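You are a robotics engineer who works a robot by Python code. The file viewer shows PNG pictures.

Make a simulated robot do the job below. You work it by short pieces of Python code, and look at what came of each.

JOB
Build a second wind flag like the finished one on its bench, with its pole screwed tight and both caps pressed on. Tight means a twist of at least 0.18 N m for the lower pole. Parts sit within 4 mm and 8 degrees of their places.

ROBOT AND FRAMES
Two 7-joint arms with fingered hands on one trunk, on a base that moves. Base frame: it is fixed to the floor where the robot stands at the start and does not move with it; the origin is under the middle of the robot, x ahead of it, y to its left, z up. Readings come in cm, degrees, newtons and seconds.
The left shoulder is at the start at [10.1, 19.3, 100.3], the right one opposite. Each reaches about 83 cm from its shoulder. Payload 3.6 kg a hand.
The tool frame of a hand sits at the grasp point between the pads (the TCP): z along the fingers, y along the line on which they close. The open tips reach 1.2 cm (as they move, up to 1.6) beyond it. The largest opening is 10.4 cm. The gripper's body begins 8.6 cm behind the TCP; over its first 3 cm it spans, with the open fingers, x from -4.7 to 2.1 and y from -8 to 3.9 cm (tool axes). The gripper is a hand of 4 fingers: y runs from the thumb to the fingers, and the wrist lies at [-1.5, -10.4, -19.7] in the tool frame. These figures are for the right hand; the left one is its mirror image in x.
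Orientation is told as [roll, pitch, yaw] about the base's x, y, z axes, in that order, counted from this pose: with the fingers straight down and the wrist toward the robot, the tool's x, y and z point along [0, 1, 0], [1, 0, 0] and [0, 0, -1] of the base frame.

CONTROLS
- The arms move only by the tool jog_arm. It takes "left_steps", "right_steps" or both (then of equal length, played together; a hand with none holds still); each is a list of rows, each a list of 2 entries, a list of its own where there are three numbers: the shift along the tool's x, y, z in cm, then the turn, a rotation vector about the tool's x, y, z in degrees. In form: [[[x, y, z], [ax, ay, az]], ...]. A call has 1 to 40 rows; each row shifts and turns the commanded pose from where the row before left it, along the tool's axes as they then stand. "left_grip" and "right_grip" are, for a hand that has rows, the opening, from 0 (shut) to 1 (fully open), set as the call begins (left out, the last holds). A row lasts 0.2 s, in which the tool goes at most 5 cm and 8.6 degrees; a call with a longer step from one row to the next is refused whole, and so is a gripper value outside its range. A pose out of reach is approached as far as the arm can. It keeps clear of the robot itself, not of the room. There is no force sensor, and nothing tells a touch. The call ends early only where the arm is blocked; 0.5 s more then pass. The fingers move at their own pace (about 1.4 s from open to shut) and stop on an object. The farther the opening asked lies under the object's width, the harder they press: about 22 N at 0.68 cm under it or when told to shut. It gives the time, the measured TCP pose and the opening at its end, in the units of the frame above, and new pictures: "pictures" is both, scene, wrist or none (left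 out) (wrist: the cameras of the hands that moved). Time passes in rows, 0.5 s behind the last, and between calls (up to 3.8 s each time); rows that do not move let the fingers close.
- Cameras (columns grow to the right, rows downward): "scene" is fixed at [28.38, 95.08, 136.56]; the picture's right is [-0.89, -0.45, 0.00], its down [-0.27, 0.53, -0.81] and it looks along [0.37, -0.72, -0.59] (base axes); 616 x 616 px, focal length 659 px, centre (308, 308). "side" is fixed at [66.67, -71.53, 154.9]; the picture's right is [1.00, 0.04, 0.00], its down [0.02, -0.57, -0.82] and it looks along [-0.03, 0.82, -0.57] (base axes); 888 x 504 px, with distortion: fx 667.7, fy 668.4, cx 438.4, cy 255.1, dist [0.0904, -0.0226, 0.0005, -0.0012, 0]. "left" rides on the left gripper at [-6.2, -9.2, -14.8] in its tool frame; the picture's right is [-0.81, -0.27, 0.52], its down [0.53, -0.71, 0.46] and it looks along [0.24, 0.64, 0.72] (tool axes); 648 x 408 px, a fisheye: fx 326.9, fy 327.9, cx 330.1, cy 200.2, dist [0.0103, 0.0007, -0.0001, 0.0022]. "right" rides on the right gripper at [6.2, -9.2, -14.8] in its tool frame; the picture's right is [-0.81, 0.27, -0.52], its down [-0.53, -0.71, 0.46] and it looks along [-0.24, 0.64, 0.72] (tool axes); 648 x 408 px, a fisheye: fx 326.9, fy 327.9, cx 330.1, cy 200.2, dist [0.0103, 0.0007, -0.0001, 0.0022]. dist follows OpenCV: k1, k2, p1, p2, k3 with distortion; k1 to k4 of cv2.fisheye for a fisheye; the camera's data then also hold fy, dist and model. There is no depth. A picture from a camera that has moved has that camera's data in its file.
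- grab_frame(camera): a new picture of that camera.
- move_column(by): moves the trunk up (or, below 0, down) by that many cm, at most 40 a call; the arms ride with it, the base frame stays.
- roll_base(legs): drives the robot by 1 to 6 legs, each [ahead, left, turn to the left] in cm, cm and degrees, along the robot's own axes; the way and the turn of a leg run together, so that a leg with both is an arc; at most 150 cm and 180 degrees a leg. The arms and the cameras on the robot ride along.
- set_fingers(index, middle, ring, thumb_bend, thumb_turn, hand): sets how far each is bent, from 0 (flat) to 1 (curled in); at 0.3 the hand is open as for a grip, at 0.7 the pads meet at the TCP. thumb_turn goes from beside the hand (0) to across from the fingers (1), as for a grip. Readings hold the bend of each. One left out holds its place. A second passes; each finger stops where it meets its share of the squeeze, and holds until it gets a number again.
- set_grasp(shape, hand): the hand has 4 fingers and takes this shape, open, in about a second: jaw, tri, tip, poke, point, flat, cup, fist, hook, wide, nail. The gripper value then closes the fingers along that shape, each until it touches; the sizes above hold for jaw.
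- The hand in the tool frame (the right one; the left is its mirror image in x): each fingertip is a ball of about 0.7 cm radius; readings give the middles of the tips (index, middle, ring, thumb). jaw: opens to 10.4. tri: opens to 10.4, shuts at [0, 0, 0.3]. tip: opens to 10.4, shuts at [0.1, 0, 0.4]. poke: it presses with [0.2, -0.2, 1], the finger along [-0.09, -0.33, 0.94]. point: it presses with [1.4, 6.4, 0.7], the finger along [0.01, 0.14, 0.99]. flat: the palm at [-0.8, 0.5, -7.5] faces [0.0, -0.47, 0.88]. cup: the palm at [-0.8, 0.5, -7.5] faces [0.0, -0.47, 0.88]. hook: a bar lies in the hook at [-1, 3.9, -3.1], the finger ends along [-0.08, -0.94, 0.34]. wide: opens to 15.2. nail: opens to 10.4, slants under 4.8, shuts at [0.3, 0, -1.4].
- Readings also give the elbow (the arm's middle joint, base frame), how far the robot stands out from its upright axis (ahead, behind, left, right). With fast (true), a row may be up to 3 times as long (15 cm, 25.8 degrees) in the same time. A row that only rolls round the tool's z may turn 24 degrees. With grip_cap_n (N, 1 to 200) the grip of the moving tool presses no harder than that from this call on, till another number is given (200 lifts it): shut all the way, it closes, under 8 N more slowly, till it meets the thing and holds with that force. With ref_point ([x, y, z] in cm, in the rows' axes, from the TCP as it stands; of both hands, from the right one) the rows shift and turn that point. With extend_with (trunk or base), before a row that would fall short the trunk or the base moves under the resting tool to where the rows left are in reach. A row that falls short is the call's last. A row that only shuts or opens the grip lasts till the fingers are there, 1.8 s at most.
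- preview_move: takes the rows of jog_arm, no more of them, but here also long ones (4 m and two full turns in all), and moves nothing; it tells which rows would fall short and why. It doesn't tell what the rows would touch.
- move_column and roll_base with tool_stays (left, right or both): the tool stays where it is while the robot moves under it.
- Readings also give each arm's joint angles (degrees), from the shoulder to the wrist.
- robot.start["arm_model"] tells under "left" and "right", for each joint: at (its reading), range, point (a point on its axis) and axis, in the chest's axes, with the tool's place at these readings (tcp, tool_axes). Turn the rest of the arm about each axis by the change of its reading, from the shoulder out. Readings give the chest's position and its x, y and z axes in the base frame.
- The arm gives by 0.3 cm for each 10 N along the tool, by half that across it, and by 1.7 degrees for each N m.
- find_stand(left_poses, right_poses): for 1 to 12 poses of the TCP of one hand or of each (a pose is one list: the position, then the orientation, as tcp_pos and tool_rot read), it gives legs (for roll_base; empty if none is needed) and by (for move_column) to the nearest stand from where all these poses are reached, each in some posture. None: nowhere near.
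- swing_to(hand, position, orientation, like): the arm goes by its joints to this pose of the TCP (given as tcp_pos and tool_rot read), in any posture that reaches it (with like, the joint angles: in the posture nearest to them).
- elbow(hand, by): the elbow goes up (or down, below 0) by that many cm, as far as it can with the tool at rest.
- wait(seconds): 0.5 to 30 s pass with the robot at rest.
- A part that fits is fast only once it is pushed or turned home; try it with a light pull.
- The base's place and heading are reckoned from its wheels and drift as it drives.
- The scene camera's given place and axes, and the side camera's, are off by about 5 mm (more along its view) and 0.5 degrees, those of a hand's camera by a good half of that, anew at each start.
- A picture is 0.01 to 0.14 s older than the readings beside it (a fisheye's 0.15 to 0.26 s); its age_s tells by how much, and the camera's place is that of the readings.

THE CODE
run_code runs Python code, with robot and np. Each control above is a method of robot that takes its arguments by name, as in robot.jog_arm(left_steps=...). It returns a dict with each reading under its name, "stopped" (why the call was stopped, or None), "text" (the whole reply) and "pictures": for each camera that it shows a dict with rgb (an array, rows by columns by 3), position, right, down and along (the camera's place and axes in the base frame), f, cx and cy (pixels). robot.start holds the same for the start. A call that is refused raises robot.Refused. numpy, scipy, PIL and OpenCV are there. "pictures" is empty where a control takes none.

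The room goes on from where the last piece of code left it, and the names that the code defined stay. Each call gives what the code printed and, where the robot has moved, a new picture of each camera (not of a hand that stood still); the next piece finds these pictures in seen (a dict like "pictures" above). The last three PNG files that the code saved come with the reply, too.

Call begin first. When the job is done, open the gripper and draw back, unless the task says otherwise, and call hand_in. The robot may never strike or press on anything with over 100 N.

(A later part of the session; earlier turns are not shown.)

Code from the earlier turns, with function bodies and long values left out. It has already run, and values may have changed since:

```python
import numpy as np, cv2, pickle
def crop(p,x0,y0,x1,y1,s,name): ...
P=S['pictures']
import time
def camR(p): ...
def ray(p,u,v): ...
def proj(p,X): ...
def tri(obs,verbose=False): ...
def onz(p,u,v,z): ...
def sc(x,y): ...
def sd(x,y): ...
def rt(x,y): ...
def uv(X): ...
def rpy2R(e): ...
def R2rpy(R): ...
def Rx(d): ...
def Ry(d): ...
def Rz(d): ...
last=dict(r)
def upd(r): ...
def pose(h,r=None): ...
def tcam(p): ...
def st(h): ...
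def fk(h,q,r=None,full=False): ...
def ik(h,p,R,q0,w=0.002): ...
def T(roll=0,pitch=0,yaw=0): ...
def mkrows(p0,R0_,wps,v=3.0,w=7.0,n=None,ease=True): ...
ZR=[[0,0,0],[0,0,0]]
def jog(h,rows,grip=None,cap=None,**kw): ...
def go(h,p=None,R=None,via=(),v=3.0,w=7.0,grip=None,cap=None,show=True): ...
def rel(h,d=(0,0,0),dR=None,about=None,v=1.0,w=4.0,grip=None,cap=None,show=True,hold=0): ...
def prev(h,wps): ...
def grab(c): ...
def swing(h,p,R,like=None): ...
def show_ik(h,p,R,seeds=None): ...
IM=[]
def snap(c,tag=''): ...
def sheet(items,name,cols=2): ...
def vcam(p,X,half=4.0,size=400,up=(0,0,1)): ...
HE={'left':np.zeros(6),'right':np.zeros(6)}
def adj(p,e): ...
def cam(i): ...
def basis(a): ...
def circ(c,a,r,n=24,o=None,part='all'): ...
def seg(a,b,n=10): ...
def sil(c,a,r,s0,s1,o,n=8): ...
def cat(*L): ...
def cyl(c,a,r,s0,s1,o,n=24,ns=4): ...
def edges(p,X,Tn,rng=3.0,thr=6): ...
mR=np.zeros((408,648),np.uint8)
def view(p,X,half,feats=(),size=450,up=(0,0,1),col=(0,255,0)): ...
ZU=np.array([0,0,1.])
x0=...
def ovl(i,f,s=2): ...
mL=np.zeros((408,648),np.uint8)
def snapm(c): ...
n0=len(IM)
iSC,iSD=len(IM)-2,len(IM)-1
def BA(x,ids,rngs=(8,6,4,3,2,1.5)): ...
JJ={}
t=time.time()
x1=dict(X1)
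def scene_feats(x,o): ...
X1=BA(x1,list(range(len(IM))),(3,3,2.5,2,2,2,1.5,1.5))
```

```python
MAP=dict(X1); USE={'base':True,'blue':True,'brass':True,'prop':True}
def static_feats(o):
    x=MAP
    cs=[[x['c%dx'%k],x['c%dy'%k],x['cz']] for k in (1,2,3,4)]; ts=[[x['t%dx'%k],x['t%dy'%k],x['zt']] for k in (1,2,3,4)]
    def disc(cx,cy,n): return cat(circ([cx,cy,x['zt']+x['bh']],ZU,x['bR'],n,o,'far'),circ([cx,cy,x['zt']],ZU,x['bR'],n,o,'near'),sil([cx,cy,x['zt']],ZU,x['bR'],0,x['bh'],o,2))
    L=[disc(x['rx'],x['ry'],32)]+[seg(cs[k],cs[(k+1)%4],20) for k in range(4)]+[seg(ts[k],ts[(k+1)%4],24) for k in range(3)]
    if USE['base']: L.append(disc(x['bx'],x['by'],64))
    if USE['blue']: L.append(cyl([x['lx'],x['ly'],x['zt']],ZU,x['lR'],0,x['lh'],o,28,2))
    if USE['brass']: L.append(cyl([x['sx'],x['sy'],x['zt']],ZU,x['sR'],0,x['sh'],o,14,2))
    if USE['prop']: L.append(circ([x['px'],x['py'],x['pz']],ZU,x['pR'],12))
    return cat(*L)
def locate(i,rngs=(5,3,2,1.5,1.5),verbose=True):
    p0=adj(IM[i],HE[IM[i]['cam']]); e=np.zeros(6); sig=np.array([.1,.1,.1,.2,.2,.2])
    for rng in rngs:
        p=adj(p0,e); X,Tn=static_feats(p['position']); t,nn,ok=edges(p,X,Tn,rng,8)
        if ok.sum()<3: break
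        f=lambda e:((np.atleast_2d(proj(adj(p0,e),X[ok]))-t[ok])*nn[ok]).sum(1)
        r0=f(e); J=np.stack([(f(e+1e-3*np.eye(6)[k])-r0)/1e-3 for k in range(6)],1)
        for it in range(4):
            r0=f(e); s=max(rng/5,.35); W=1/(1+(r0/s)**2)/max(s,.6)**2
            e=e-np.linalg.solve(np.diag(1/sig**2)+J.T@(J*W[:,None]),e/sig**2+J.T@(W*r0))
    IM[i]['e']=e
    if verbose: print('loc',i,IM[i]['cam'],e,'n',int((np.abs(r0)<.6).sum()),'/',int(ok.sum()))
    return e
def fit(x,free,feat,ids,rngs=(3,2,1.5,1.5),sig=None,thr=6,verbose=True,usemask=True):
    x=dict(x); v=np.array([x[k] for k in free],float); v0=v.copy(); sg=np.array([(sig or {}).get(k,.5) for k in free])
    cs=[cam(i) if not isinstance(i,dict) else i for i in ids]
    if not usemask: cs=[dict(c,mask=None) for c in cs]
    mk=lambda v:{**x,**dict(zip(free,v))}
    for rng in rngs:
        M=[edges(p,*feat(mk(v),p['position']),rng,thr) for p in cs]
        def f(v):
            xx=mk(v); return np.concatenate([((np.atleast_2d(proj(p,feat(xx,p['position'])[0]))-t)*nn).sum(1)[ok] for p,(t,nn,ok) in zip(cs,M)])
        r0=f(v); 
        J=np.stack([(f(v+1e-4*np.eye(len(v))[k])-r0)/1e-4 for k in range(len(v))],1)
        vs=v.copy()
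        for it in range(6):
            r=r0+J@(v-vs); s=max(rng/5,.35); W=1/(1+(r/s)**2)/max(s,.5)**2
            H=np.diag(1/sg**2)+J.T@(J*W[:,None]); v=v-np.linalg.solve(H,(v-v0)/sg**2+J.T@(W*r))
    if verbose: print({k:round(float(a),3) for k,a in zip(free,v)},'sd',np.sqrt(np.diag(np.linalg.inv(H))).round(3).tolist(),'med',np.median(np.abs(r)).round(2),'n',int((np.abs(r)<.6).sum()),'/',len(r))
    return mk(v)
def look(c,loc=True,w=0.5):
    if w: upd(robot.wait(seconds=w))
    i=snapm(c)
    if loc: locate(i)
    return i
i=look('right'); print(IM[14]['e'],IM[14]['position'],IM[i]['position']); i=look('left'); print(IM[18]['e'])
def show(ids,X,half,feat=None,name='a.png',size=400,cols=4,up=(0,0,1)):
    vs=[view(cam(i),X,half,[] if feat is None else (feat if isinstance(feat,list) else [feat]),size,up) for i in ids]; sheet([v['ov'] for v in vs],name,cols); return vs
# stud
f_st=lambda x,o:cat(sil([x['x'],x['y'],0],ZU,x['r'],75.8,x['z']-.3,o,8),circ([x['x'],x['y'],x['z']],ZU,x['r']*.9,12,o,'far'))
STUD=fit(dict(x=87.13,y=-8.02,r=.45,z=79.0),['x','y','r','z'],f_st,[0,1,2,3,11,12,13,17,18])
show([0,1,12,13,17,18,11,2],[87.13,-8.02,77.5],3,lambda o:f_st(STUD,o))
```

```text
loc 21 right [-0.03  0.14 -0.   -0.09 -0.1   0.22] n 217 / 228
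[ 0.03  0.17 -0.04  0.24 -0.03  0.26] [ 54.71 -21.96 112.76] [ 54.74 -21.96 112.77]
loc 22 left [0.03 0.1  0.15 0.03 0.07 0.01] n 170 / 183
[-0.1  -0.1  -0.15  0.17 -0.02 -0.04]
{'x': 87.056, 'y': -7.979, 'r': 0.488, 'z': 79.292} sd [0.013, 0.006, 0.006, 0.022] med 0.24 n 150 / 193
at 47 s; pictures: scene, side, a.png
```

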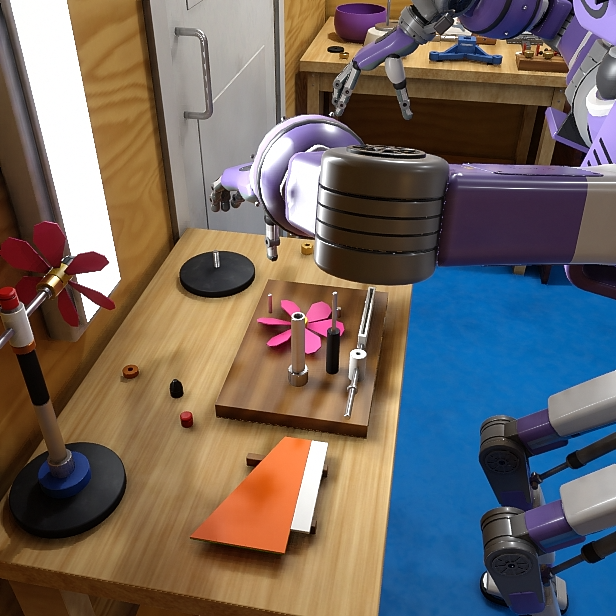

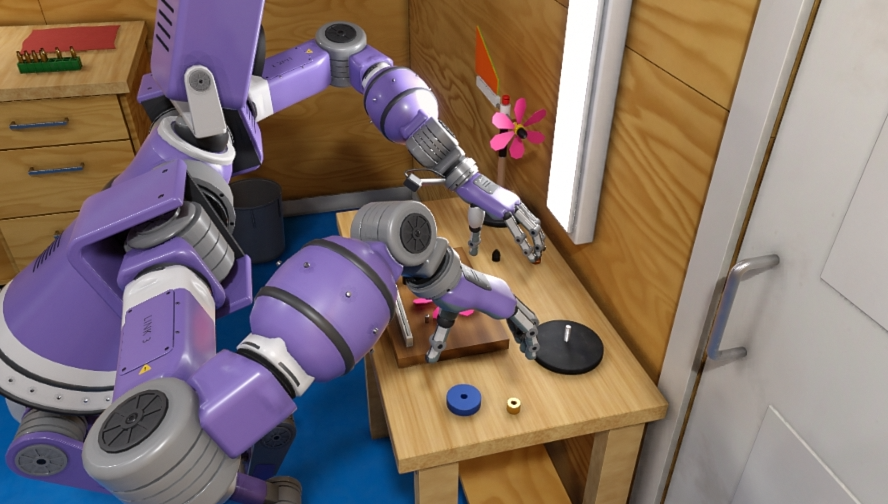

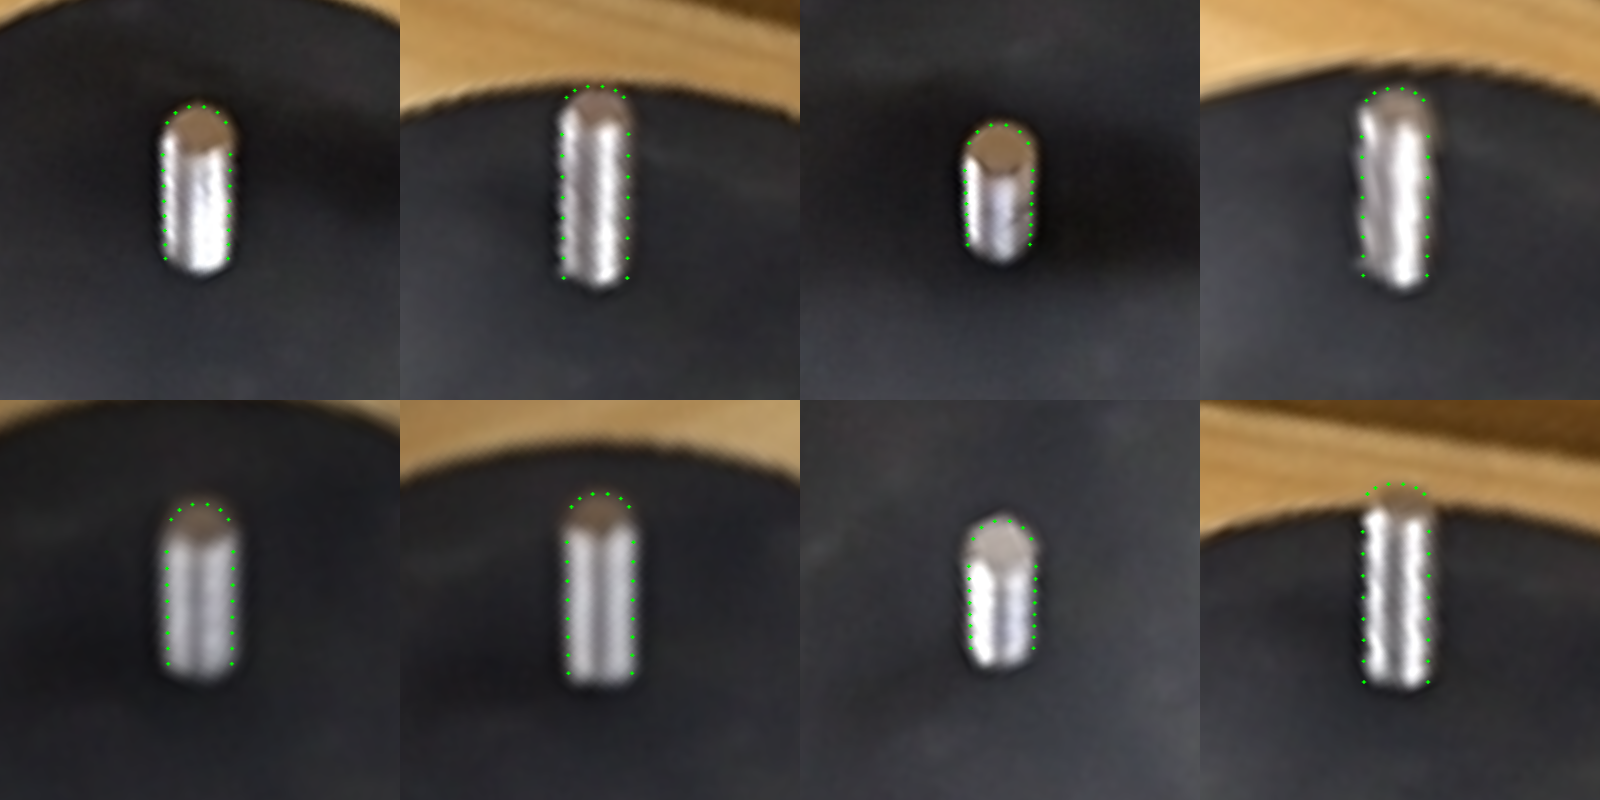

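```python
zt=MAP['zt']; zb=MAP['cz']
f_lp=lambda x,o:cat(cyl([x['x'],x['y'],0],ZU,x['r'],x['zc'],x['z'],o,16,8),circ([x['x'],x['y'],x['z']],ZU,x['ri'],12),sil([x['x'],x['y'],0],ZU,x['rc'],zb,x['zc'],o,4),circ([x['x'],x['y'],x['zc']],ZU,x['rc'],16,o,'near'),circ([x['x'],x['y'],x['z0']],ZU,x['rc'],16,o,'near'))
ids=[3,4,5,6,10,13,15,16]
LP=fit(dict(x=67.77,y=18.06,r=.9,z=87.4,ri=.55,zc=78.3,rc=1.2,z0=zb),['x','y','r','z','ri','zc','rc','z0'],f_lp,ids)
f_up=lambda x,o:cat(cyl([x['x'],x['y'],0],ZU,x['r'],x['z0'],x['z1'],o,16,8),sil([x['x'],x['y'],0],ZU,x['rp'],x['z1']+2,x['z'],o,6),circ([x['x'],x['y'],x['z']],ZU,x['rp'],10,o,'far'))
UP=fit(dict(x=63.7,y=15.1,r=.8,z0=zb,z1=83.2,z=89.5,rp=.3),['x','y','r','z0','z1','z','rp'],f_up,[3,4,10,13,16,iSC,iSD],rngs=(4,3,2,1.5,1.5))
show([3,4,13,15],[66,17,82.5],8,[lambda o:f_lp(LP,o),lambda o:f_up(UP,o)],size=600,cols=2)
f_c=lambda x,o:cyl([x['x'],x['y'],0],ZU,x['r'],x['z0'],x['z1'],o,16,3)
f_ring=lambda x,o:cat(f_c(x,o),circ([x['x'],x['y'],x['z1']],ZU,x['ri'],10))
HUB=fit(dict(x=60.1,y=15.8,r=1.05,z0=zb,z1=80.4,ri=.35),['x','y','r','z0','z1','ri'],f_ring,[4,10,16,iSC,iSD],rngs=(4,3,2,1.5,1.5))
WA=fit(dict(x=92,y=18.7,r=1.0,z0=zt,z1=75,ri=.35),['x','y','r','z1','ri'],f_ring,[0,3,4,5,6,9,10,13,15,16],rngs=(4,3,2,1.5,1.5))
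RED=fit(dict(x=80.8,y=26.5,r=.8,z0=zt,z1=75.9),['x','y','r','z1'],f_c,[3,4,5,6,9,10,13,15,16],rngs=(4,3,2,1.5,1.5))
f_nose=lambda x,o:cat(sil([x['x'],x['y'],0],ZU,x['r'],zt,zt+1.4,o,4),circ([x['x'],x['y'],zt],ZU,x['r'],20,o,'near'))
NOSE=fit(dict(x=84,y=21.5,r=.85),['x','y','r'],f_nose,[3,4,5,6,9,10,13,15,16],rngs=(4,3,2,1.5,1.5))
PROP=fit(dict(x=69.56,y=7.29,r=1.1,z0=zb,z1=78.61,ri=.41),['x','y','r','z1','ri'],lambda x,o:cat(circ([x['x'],x['y'],x['z1']],ZU,x['r'],20),circ([x['x'],x['y'],x['z1']],ZU,x['ri'],10)),[1,2,3,4,5,10,13,16,17])
vs=[view(cam(i),[d['x'],d['y'],z],h,[lambda o:f(d,o)],380)['ov'] for d,f,z,h,I in ((HUB,f_ring,78.5,3,(4,10,16,iSC)),(WA,f_ring,74.5,2,(5,6,9,3)),(RED,f_c,75,2,(5,6,9,3)),(NOSE,f_nose,75,2,(5,6,9,3))) for i in I]
sheet(vs,'b.png',4)
```

```text
{'x': 67.73, 'y': 18.051, 'r': 0.879, 'z': 87.424, 'ri': 0.554, 'zc': 78.679, 'rc': 1.292, 'z0': 76.523} sd [0.005, 0.004, 0.004, 0.01, 0.006, 0.022, 0.007, 0.028] med 0.4 n 401 / 603
{'x': 63.501, 'y': 15.079, 'r': 0.874, 'z0': 76.526, 'z1': 83.448, 'z': 89.508, 'rp': 0.301} sd [0.005, 0.005, 0.005, 0.023, 0.02, 0.035, 0.006] med 0.23 n 296 / 358
{'x': 59.996, 'y': 15.639, 'r': 1.101, 'z0': 76.74, 'z1': 80.52, 'ri': 0.328} sd [0.008, 0.008, 0.007, 0.042, 0.02, 0.01] med 0.25 n 157 / 188
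{'x': 91.999, 'y': 18.588, 'r': 1.091, 'z1': 74.789, 'ri': 0.275} sd [0.011, 0.007, 0.006, 0.015, 0.012] med 0.25 n 322 / 387
{'x': 80.897, 'y': 26.379, 'r': 0.764, 'z1': 75.617} sd [0.01, 0.007, 0.006, 0.019] med 0.13 n 238 / 266
{'x': 84.092, 'y': 21.325, 'r': 0.853} sd [0.012, 0.008, 0.007] med 0.13 n 162 / 162
{'x': 69.559, 'y': 7.288, 'r': 1.11, 'z1': 78.607, 'ri': 0.414} sd [0.006, 0.006, 0.005, 0.011, 0.007] med 0.13 n 246 / 270
at 47 s; pictures: a.png, b.png
```

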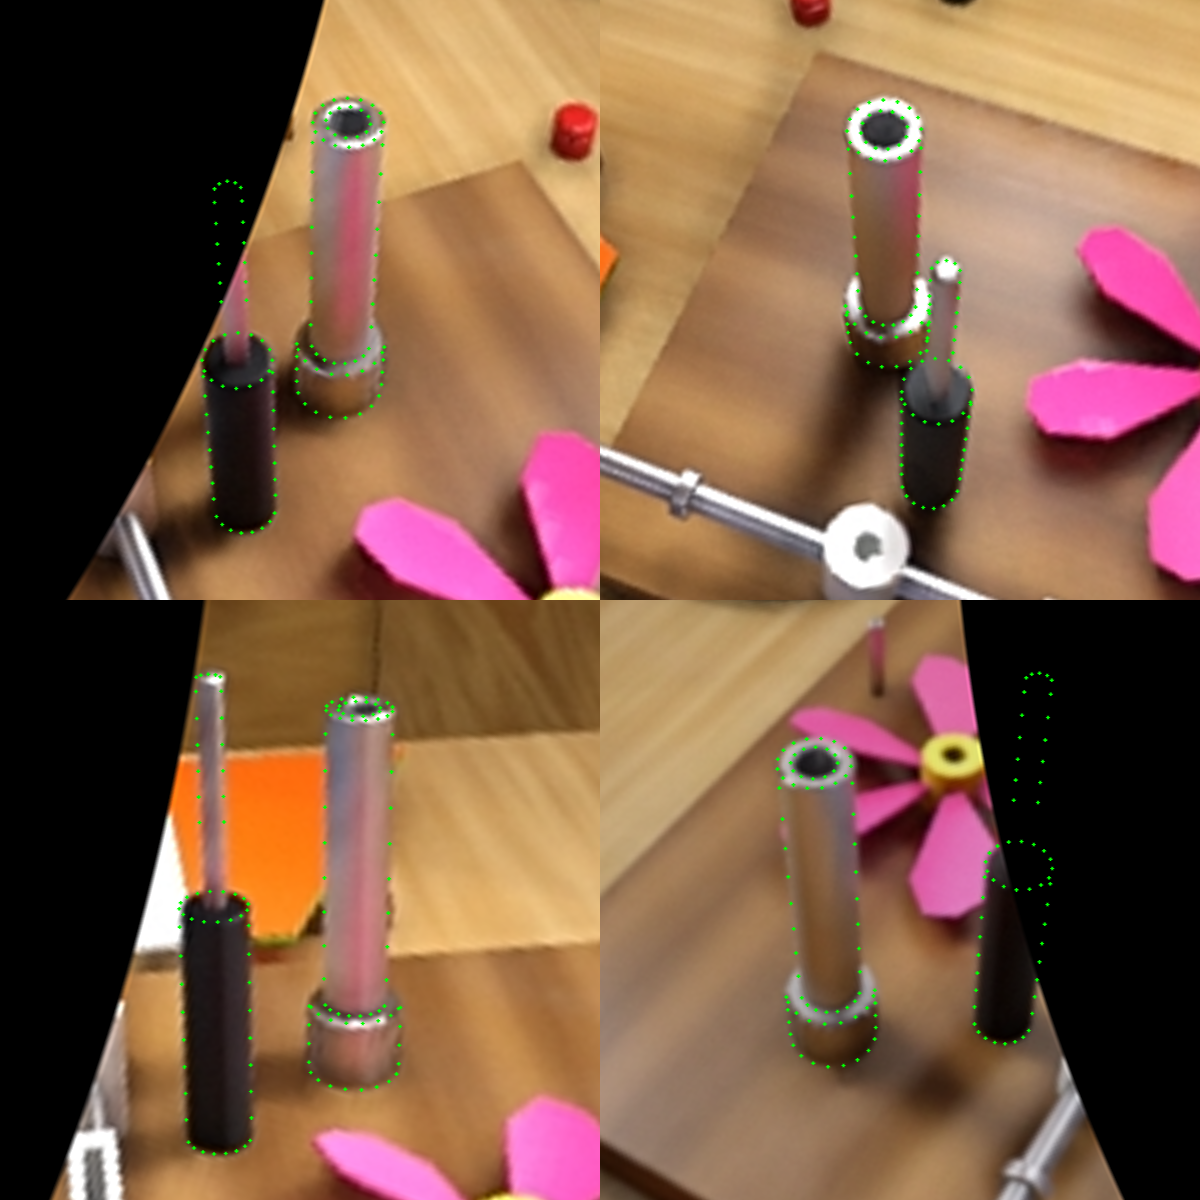

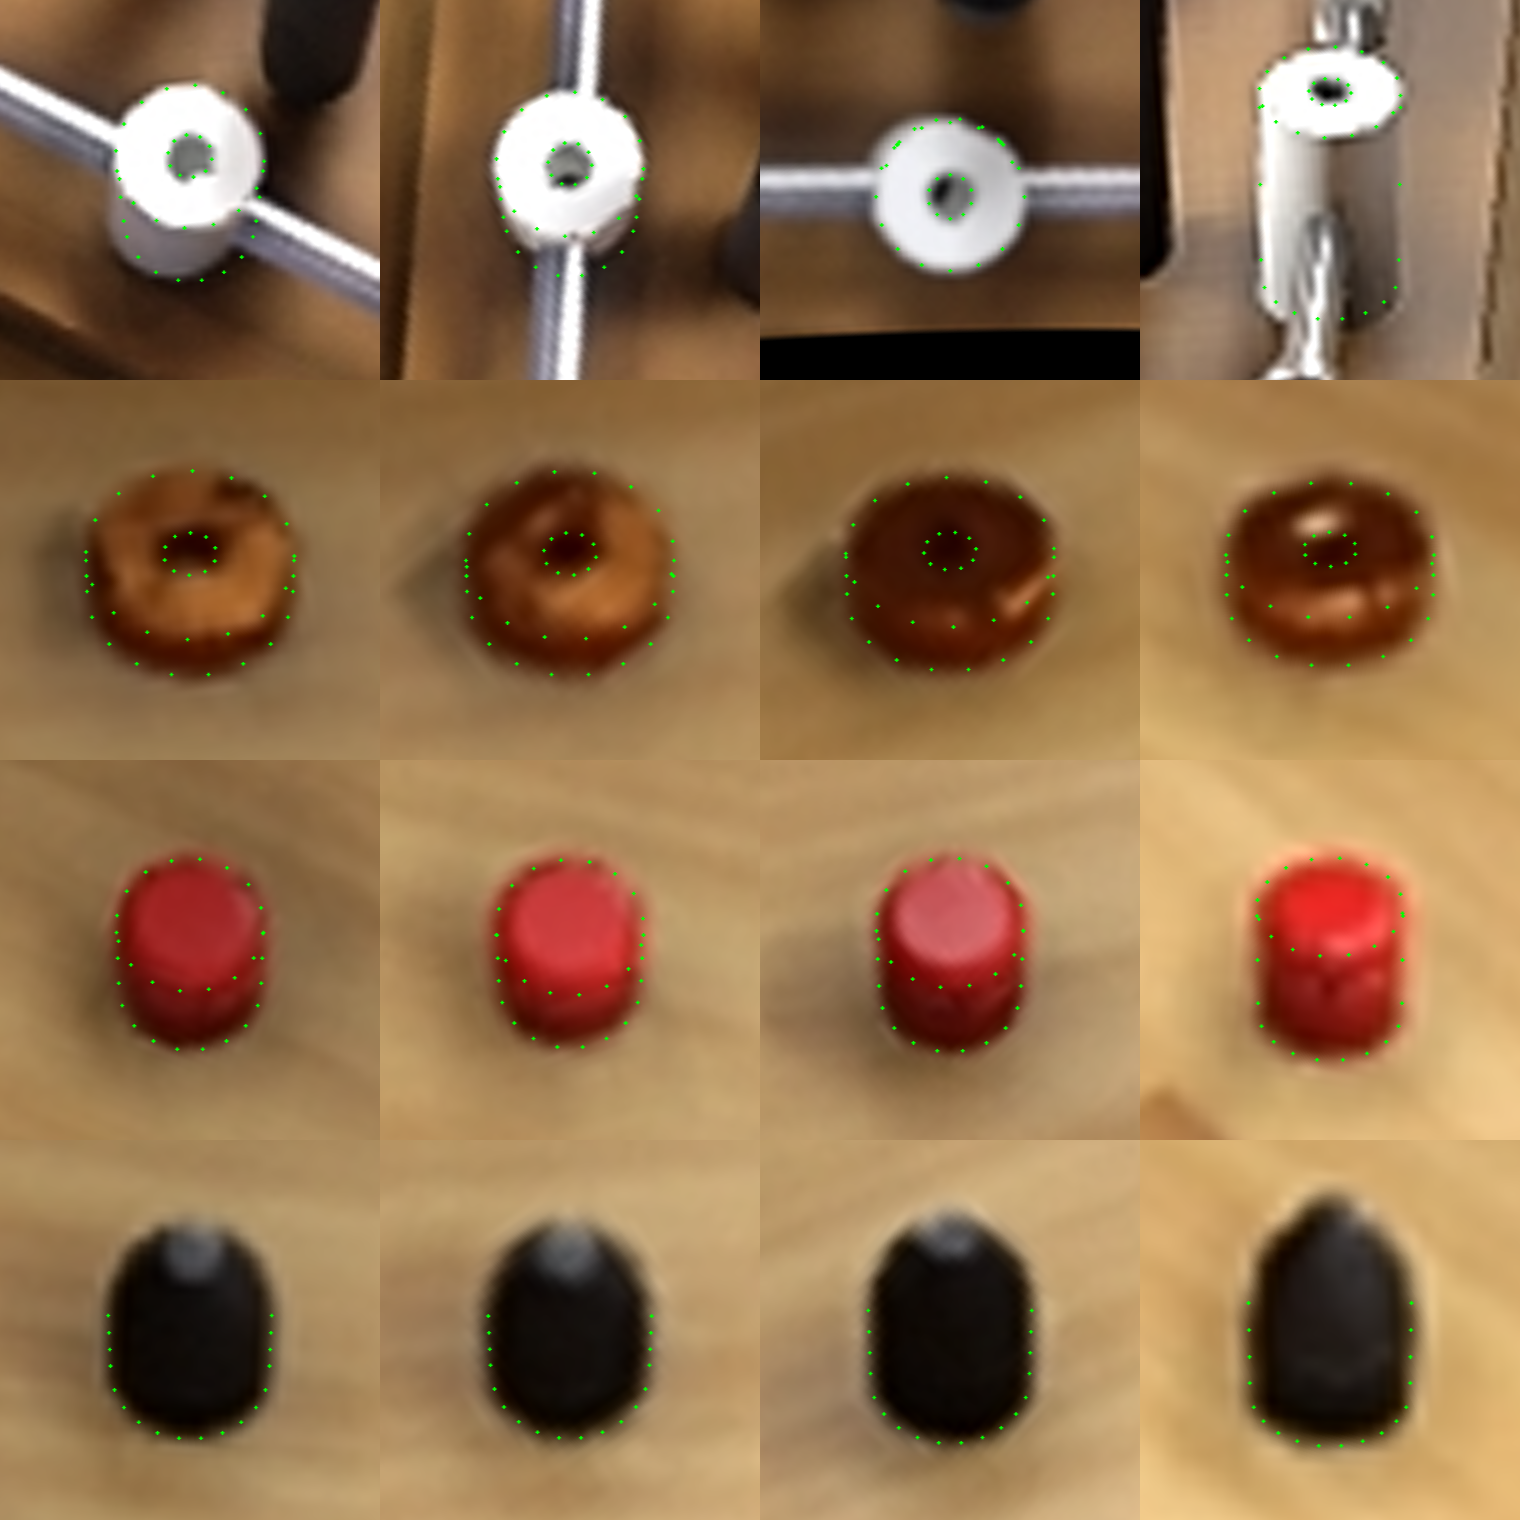

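```python
FT={}; pics=[]
for shp in ('jaw','tri','tip','nail'):
    upd(robot.set_grasp(shape=shp,hand='right'))
    for g in (0.8,0.6,0.45,0.3,0.2,0.1,0.0):
        r=jog('right',[ZR],grip=g); FT[shp,g]=np.array(r['right_fingertips'])
        print(shp,g,r['right_gripper_width'],np.array(r['right_fingertips']).round(2).tolist(),r['right_bend'])
        if g==0.2:
            i=look('right',loc=False); pics.append(view(cam(i),pose('right')[0],6,[pose('right')[0]],500)['ov'])
            pics.append(vcam(grab('side'),pose('right')[0]+[0,0,4],10,500)['rgb'])
sheet(pics,'a.png',4)
```

```text
jaw 0.8 8.01 [[0.56, 4.72, 0.46], [-1.12, 4.73, 0.45], [-2.7, 4.89, 0.01], [0.0, -4.28, 0.42]] [0.39, 0.39, 0.38, 0.4, 0.99]
jaw 0.6 6.23 [[0.69, 3.88, 0.42], [-1.07, 3.79, 0.37], [-2.75, 3.92, -0.02], [0.01, -3.94, 0.32]] [0.46, 0.46, 0.46, 0.46, 1.0]
jaw 0.45 4.67 [[0.55, 3.09, 0.33], [-1.17, 3.05, 0.44], [-2.71, 3.06, 0.04], [-0.02, -3.13, 0.28]] [0.52, 0.52, 0.52, 0.53, 1.0]
jaw 0.3 3.07 [[0.6, 2.08, 0.43], [-1.05, 2.32, 0.31], [-2.67, 2.3, -0.06], [-0.06, -2.28, 0.31]] [0.58, 0.58, 0.58, 0.58, 1.0]
jaw 0.2 2.03 [[0.56, 1.52, 0.4], [-1.11, 1.62, 0.46], [-2.74, 1.74, 0.01], [0.0, -1.51, 0.27]] [0.64, 0.62, 0.62, 0.62, 1.0]
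jaw 0.1 0.78 [[0.64, 1.14, 0.45], [-1.1, 1.2, 0.43], [-2.72, 1.27, -0.03], [-0.05, -1.26, 0.26]] [0.66, 0.66, 0.66, 0.67, 1.0]
jaw 0.0 0.0 [[0.67, 0.35, 0.38], [-1.09, 0.34, 0.29], [-2.71, 0.38, 0.02], [-0.04, -0.11, 0.11]] [0.7, 0.71, 0.71, 0.71, 1.0]
tri 0.8 8.32 [[0.93, 4.84, 0.46], [-0.94, 5.01, 0.33], [-2.56, -0.73, -5.47], [0.02, -5.04, 0.33]] [0.38, 0.37, 0.95, 0.39, 0.98]
tri 0.6 6.12 [[0.79, 3.83, 0.45], [-0.85, 3.8, 0.41], [-2.47, -0.78, -5.52], [-0.05, -3.8, 0.33]] [0.46, 0.46, 0.95, 0.47, 1.0]
tri 0.45 4.54 [[0.78, 3.01, 0.38], [-0.81, 2.99, 0.38], [-2.54, -0.76, -5.47], [-0.02, -3.05, 0.29]] [0.52, 0.53, 0.95, 0.53, 1.0]
tri 0.3 2.81 [[0.82, 2.12, 0.38], [-0.91, 2.24, 0.41], [-2.55, -0.71, -5.61], [0.01, -2.26, 0.33]] [0.58, 0.58, 0.95, 0.59, 1.0]
tri 0.2 2.02 [[0.77, 1.57, 0.44], [-0.93, 1.82, 0.48], [-2.55, -0.71, -5.61], [-0.07, -1.54, 0.29]] [0.63, 0.62, 0.95, 0.62, 1.0]
tri 0.1 1.23 [[0.92, 1.26, 0.46], [-0.86, 1.12, 0.25], [-2.47, -0.74, -5.47], [0.01, -1.15, 0.25]] [0.66, 0.67, 0.95, 0.65, 1.0]
tri 0.0 0.0 [[0.88, 0.44, 0.42], [-0.85, 0.38, 0.39], [-2.47, -0.74, -5.47], [-0.01, -0.57, 0.26]] [0.7, 0.71, 0.95, 0.71, 1.0]
tip 0.8 8.55 [[0.08, 4.44, 0.46], [-0.92, -0.4, -4.7], [-2.55, -0.67, -5.57], [0.0, -4.63, 0.39]] [0.4, 0.93, 0.96, 0.37, 0.98]
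tip 0.6 6.44 [[0.02, 3.85, 0.46], [-0.92, -0.4, -4.7], [-2.48, -0.71, -5.49], [0.06, -3.87, 0.25]] [0.45, 0.93, 0.95, 0.46, 1.0]
tip 0.45 4.62 [[0.01, 2.93, 0.39], [-0.92, -0.4, -4.7], [-2.48, -0.71, -5.49], [0.02, -3.25, 0.34]] [0.52, 0.93, 0.95, 0.51, 1.0]
tip 0.3 2.91 [[-0.03, 2.2, 0.37], [-0.92, -0.4, -4.7], [-2.48, -0.71, -5.49], [-0.05, -2.31, 0.27]] [0.58, 0.93, 0.95, 0.59, 1.0]
tip 0.2 2.01 [[0.04, 1.49, 0.45], [-0.92, -0.4, -4.7], [-2.47, -0.77, -5.61], [0.02, -1.65, 0.17]] [0.64, 0.93, 0.95, 0.62, 1.0]
tip 0.1 0.89 [[0.08, 1.17, 0.46], [-0.93, -0.25, -4.77], [-2.47, -0.77, -5.61], [0.03, -1.28, 0.28]] [0.65, 0.93, 0.95, 0.67, 1.0]
tip 0.0 0.0 [[0.11, 0.5, 0.43], [-0.81, -0.3, -4.65], [-2.47, -0.77, -5.61], [0.06, -0.49, 0.37]] [0.7, 0.93, 0.95, 0.7, 1.0]
nail 0.8 8.55 [[-0.02, 4.84, 0.43], [-0.91, -0.36, -4.74], [-2.54, -0.71, -5.51], [0.03, -4.83, 0.3]] [0.38, 0.93, 0.95, 0.37, 0.99]
nail 0.6 6.58 [[0.13, 3.01, -0.16], [-0.89, -0.35, -4.76], [-2.47, -0.72, -5.59], [0.11, -3.03, -0.2]] [0.54, 0.94, 0.96, 0.5, 1.0]
nail 0.45 4.76 [[0.08, 2.97, -1.36], [-0.89, -0.36, -4.66], [-2.45, -0.75, -5.44], [0.11, -3.05, -1.44]] [0.61, 0.93, 0.95, 0.39, 1.0]
nail 0.3 3.17 [[0.22, 2.19, -1.35], [-0.89, -0.36, -4.66], [-2.45, -0.75, -5.44], [0.19, -2.39, -1.5]] [0.7, 0.93, 0.95, 0.5, 1.0]
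nail 0.2 2.06 [[0.28, 1.76, -1.44], [-0.89, -0.36, -4.66], [-2.45, -0.75, -5.44], [0.28, -1.94, -1.44]] [0.72, 0.93, 0.95, 0.5, 1.0]
nail 0.1 1.01 [[0.38, 1.19, -1.38], [-0.89, -0.36, -4.66], [-2.45, -0.75, -5.44], [0.33, -1.16, -1.51]] [0.74, 0.93, 0.95, 0.5, 1.0]
nail 0.0 0.02 [[0.46, 0.36, -1.46], [-0.9, -0.4, -4.84], [-2.53, -0.66, -5.57], [0.22, -0.74, -1.5]] [0.76, 0.93, 0.95, 0.5, 1.0]
at 85 s; pictures: scene, right, side, a.png
```

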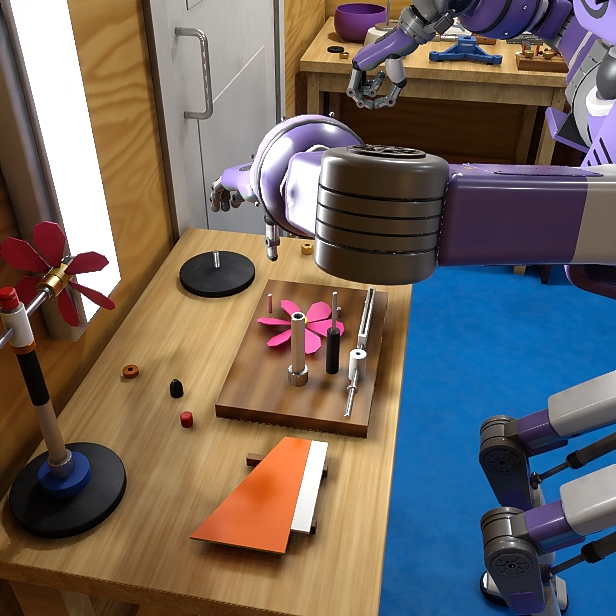

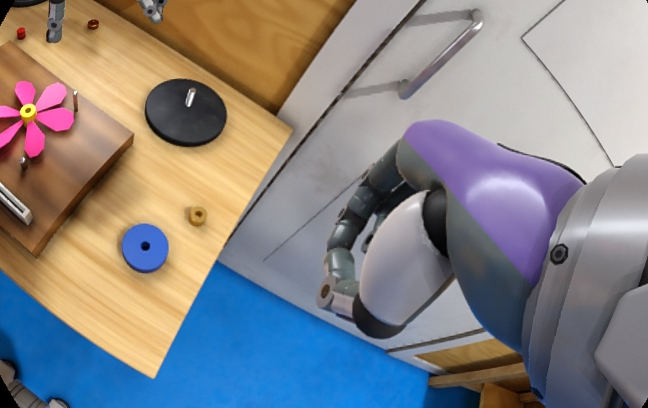

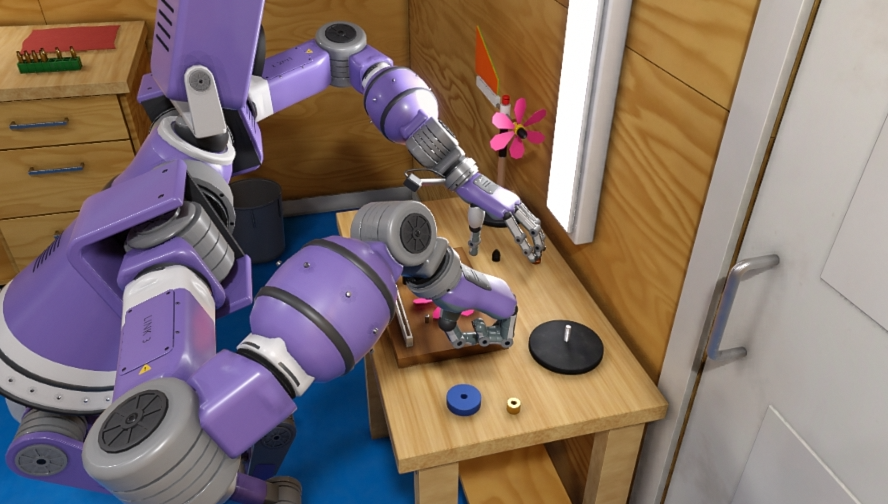

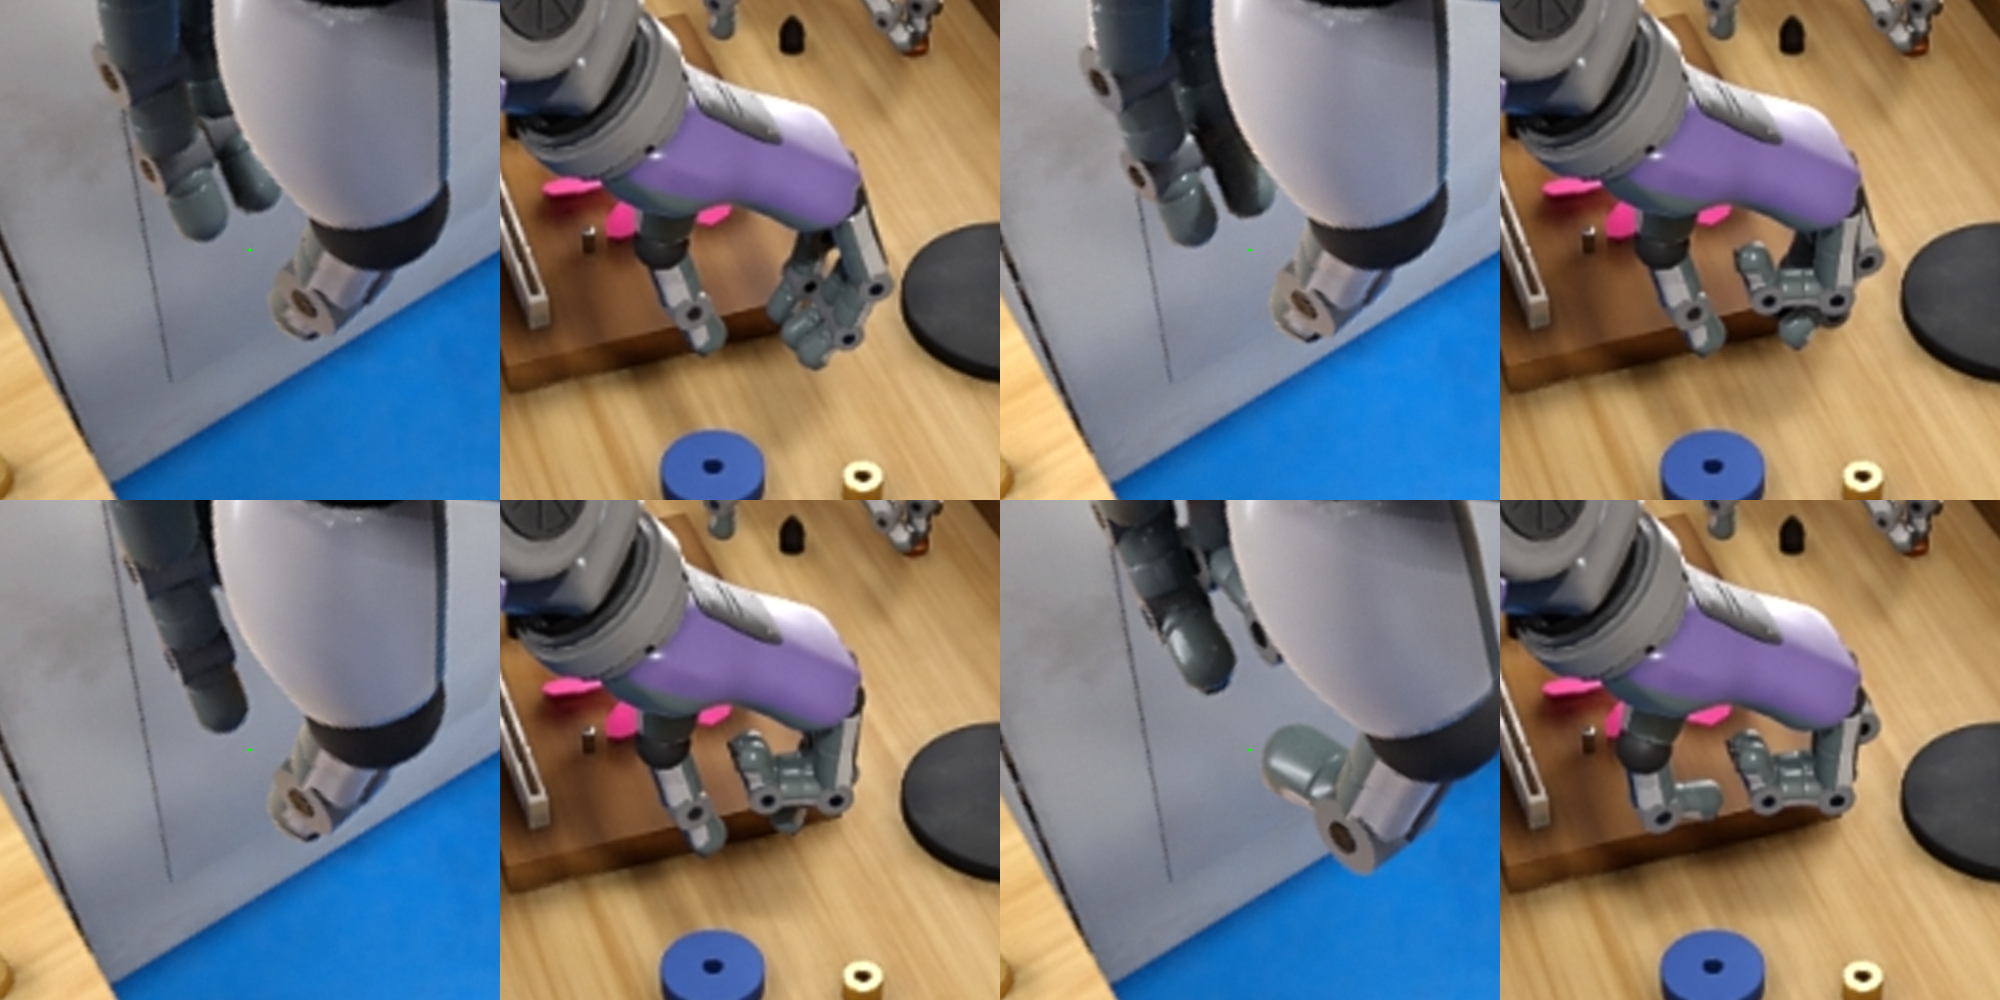

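```python
upd(robot.set_grasp(shape='tri',hand='right'))
go('left',[60,46,108],T(),via=[([74,8,99],T(yaw=-20)),([66,26,103],T())])
def path_info(h,q0,q1):
    for s in np.linspace(0,1,6):
        p,R,J=fk(h,np.array(q0)*(1-s)+np.array(q1)*s,full=True); print('  tcp',p,'wrist',J[5],'elb',J[3])
qL=np.array(last['left_joint angles']); pL,RL=pose('left')
for q0 in ([90,75,-30,110,90,-100,30],[110,70,-60,110,80,-90,40]):
    q,e=ik('left',pL,RL,q0,w=0.01); print(q,e); path_info('left',qL,q)
qR=np.array(last['right_joint angles']); qa=np.array([125,60,-80,110,-100,12,-140.]); print(R2rpy(fk('right',qa)[1])); path_info('right',qR,qa)
```

```text
left p [ 59.57  46.09 108.18] rpy [-0.3 -0.1  0. ] w 10.39 q [  2.7  81.4  74.7 119.6  91.  -98.1  21.8] elb [ 29.86  55.8  108.06]
[104.75 105.08 -38.76 119.99  99.56 -81.43  20.35] 0.02610657297421719
  tcp [ 59.72  46.16 108.22] wrist [ 49.27  47.77 127.94] elb [ 29.73  55.52 108.04]
  tcp [ 61.77  43.05 108.8 ] wrist [ 51.46  45.23 128.54] elb [ 31.81  55.53 109.94]
  tcp [ 62.55  41.63 109.43] wrist [ 52.39  43.46 129.28] elb [ 32.15  55.42 112.4 ]
  tcp [ 62.29  42.05 109.75] wrist [ 52.2   43.22 129.68] elb [ 30.73  55.26 114.45]
  tcp [ 61.18  43.85 109.45] wrist [ 51.03  44.75 129.37] elb [ 27.97  55.08 115.24]
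  tcp [ 59.59  46.08 108.19] wrist [ 49.12  47.68 127.9 ] elb [ 24.66  54.85 114.17]
[123.35 101.02 -53.09 120.01  96.35 -87.55  21.21] 0.015377455629497385
  tcp [ 59.72  46.16 108.22] wrist [ 49.27  47.77 127.94] elb [ 29.73  55.52 108.04]
  tcp [ 61.57  43.39 108.82] wrist [ 51.22  45.46 128.55] elb [ 31.87  55.52 109.52]
  tcp [ 62.22  42.25 109.6 ] wrist [ 51.95  43.83 129.41] elb [ 32.31  55.46 111.61]
  tcp [ 61.86  42.83 110.01] wrist [ 51.62  43.66 129.89] elb [ 31.06  55.4  113.22]
  tcp [ 60.79  44.48 109.66] wrist [ 50.51  45.13 129.51] elb [ 28.73  55.37 113.43]
  tcp [ 59.58  46.08 108.18] wrist [ 49.11  47.69 127.89] elb [ 26.31  55.32 111.76]
[ 37.27 -45.74  18.53]
  tcp [ 63.89 -28.12  97.81] wrist [ 53.5  -29.67 117.55] elb [ 30.48 -45.61 110.19]
  tcp [ 69.26 -23.36 100.26] wrist [ 56.64 -28.48 118.  ] elb [ 34.08 -45.32 111.24]
  tcp [ 73.73 -17.97 103.17] wrist [ 59.74 -26.88 118.17] elb [ 37.72 -44.59 111.87]
  tcp [ 77.16 -12.29 106.5 ] wrist [ 62.74 -24.9  118.06] elb [ 41.32 -43.42 112.08]
  tcp [ 79.55  -6.76 110.2 ] wrist [ 65.58 -22.55 117.67] elb [ 44.78 -41.84 111.88]
  tcp [ 80.98  -1.75 114.14] wrist [ 68.2  -19.89 116.99] elb [ 48.03 -39.86 111.29]
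at 91 s; pictures: scene, right, left, side
```

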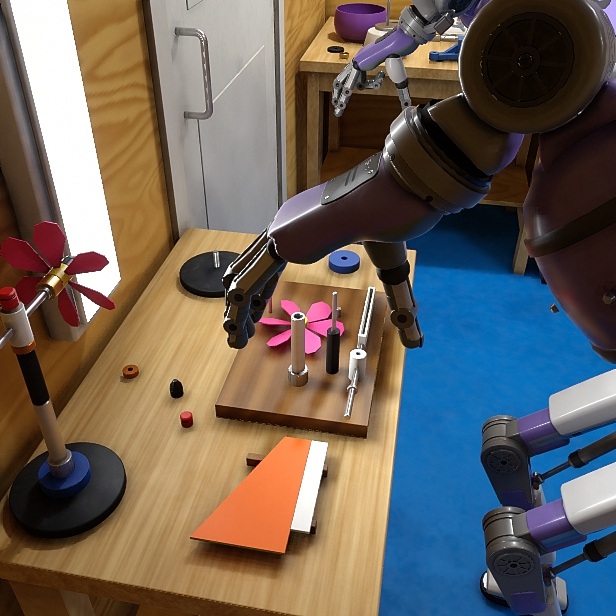

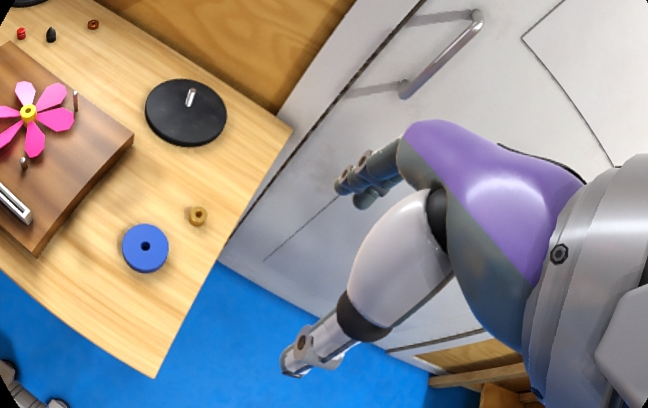

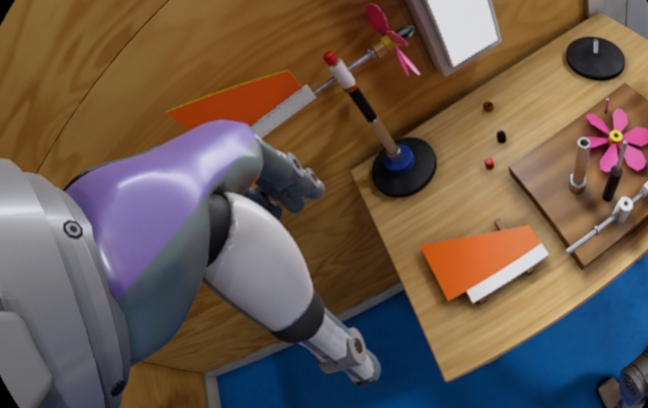

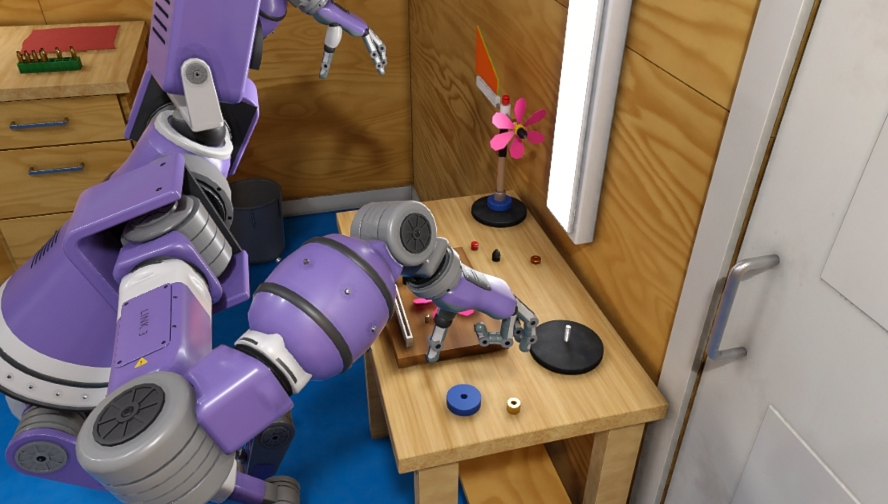

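```python
swing('left',pL,RL,like=[123,101,-53,120,96,-87,21])
qa=np.array([125,72,-82,115,-100,14,-140.]); pa,Ra=fk('right',qa); print(pa,R2rpy(Ra))
swing('right',pa,Ra,like=qa)
qb=np.array(last['right_joint angles']); qb[4]+=180; qb[5]*=-1; qb[6]+=180
path_info('right',last['right_joint angles'],qb)
swing('right',pa,Ra,like=qb)
go('right',[66,-16,95],T())
```

```text
left p [ 59.66  45.99 108.18] rpy [-0.6 -0.2 -0. ] w 10.39 q [-60.8  78.2 129.8 120.   96.9 -86.   21. ] elb [ 25.83  55.16 112.21]
[ 79.82  -9.56 111.52] [ 34.87 -42.31  12.58]
right p [ 79.91  -9.5  111.53] rpy [ 34.8 -42.4  12.5] w 9.8 q [ 133.8   72.   -91.2  115.  -100.9   11.9 -137.2] elb [ 42.09 -43.08 112.19]
  tcp [ 79.97  -9.51 111.79] wrist [ 65.05 -25.62 116.03] elb [ 42.31 -43.12 112.18]
  tcp [ 78.08  -7.55 118.  ] wrist [ 65.05 -25.62 116.03] elb [ 42.31 -43.12 112.18]
  tcp [ 80.76 -10.83 121.91] wrist [ 65.05 -25.62 116.03] elb [ 42.31 -43.12 112.18]
  tcp [ 84.03 -14.18 119.09] wrist [ 65.05 -25.62 116.03] elb [ 42.31 -43.12 112.18]
  tcp [ 83.56 -13.3  113.57] wrist [ 65.05 -25.62 116.03] elb [ 42.31 -43.12 112.18]
  tcp [ 79.97  -9.51 111.79] wrist [ 65.05 -25.62 116.03] elb [ 42.31 -43.12 112.18]
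right p [ 79.82  -9.5  111.52] rpy [ 35.3 -42.3  12.5] w 9.8 q [127.2  72.1 -84.2 114.9  81.2 -13.4  39.6] elb [ 42.25 -42.89 111.11]
right p [ 66.16 -15.96  95.08] rpy [-0.1 -0.1 -0.1] w 9.8 q [130.2  71.7 -88.  139.9  64.  -80.9  70.2] elb [ 42.38 -43.02 112.13]
at 106 s; pictures: scene, right, side
```

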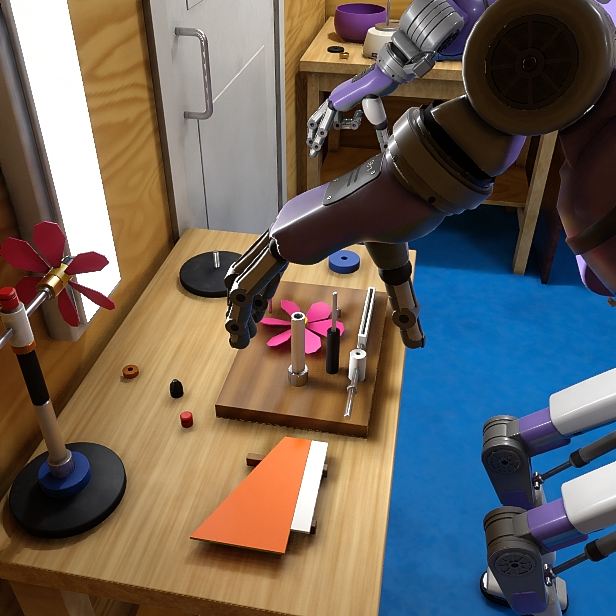

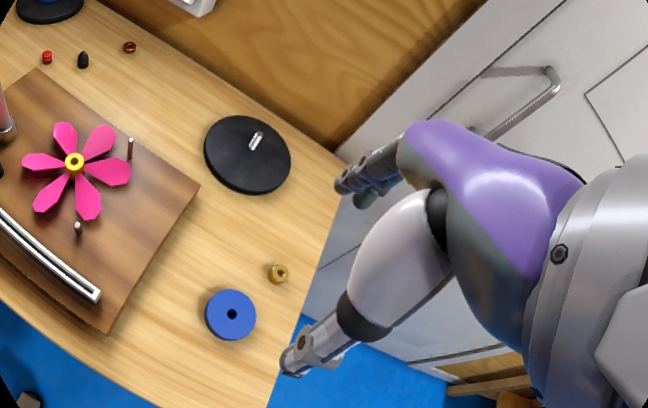

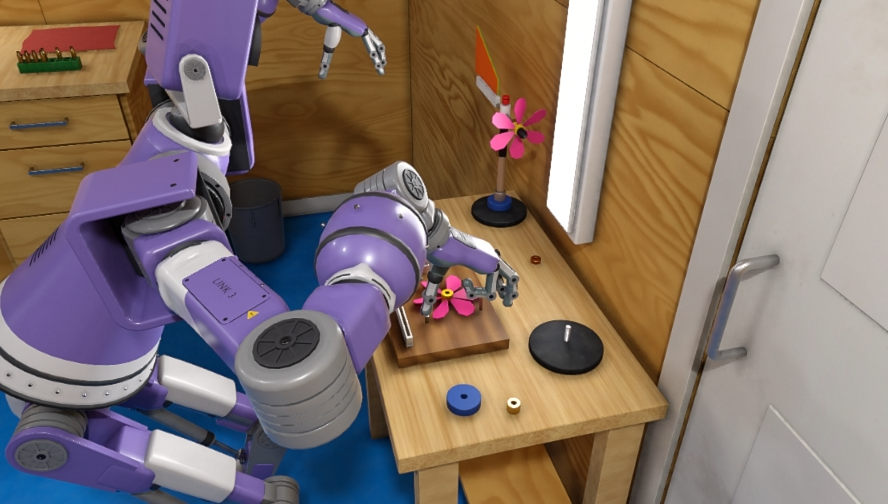

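```python
qb=np.array([118,68,-70,120,85,-90,45.]); pb,Rb=fk('left',qb); print(pb,R2rpy(Rb)); path_info('left',last['left_joint angles'],qb)
```

```text
[66.68 28.91 95.97] [-2.41 18.52 -7.21]
  tcp [ 59.54  45.96 108.15] wrist [ 49.03  47.63 127.83] elb [ 25.75  55.1  112.34]
  tcp [ 59.67  45.61 103.12] wrist [ 50.12  49.78 122.92] elb [ 26.05  55.08 107.75]
  tcp [61.68 41.44 98.85] wrist [ 53.58  48.63 118.42] elb [ 29.4  54.7 103.7]
  tcp [64.23 35.05 96.62] wrist [ 58.24  43.85 116.3 ] elb [ 35.01  53.92 102.28]
  tcp [65.88 29.74 95.95] wrist [ 61.85  37.15 116.67] elb [ 40.75  52.91 104.65]
  tcp [66.68 28.91 95.97] wrist [ 63.34  31.68 117.92] elb [ 44.15  51.99 110.34]
at 106 s; pictures: none, as the robot has not moved
```

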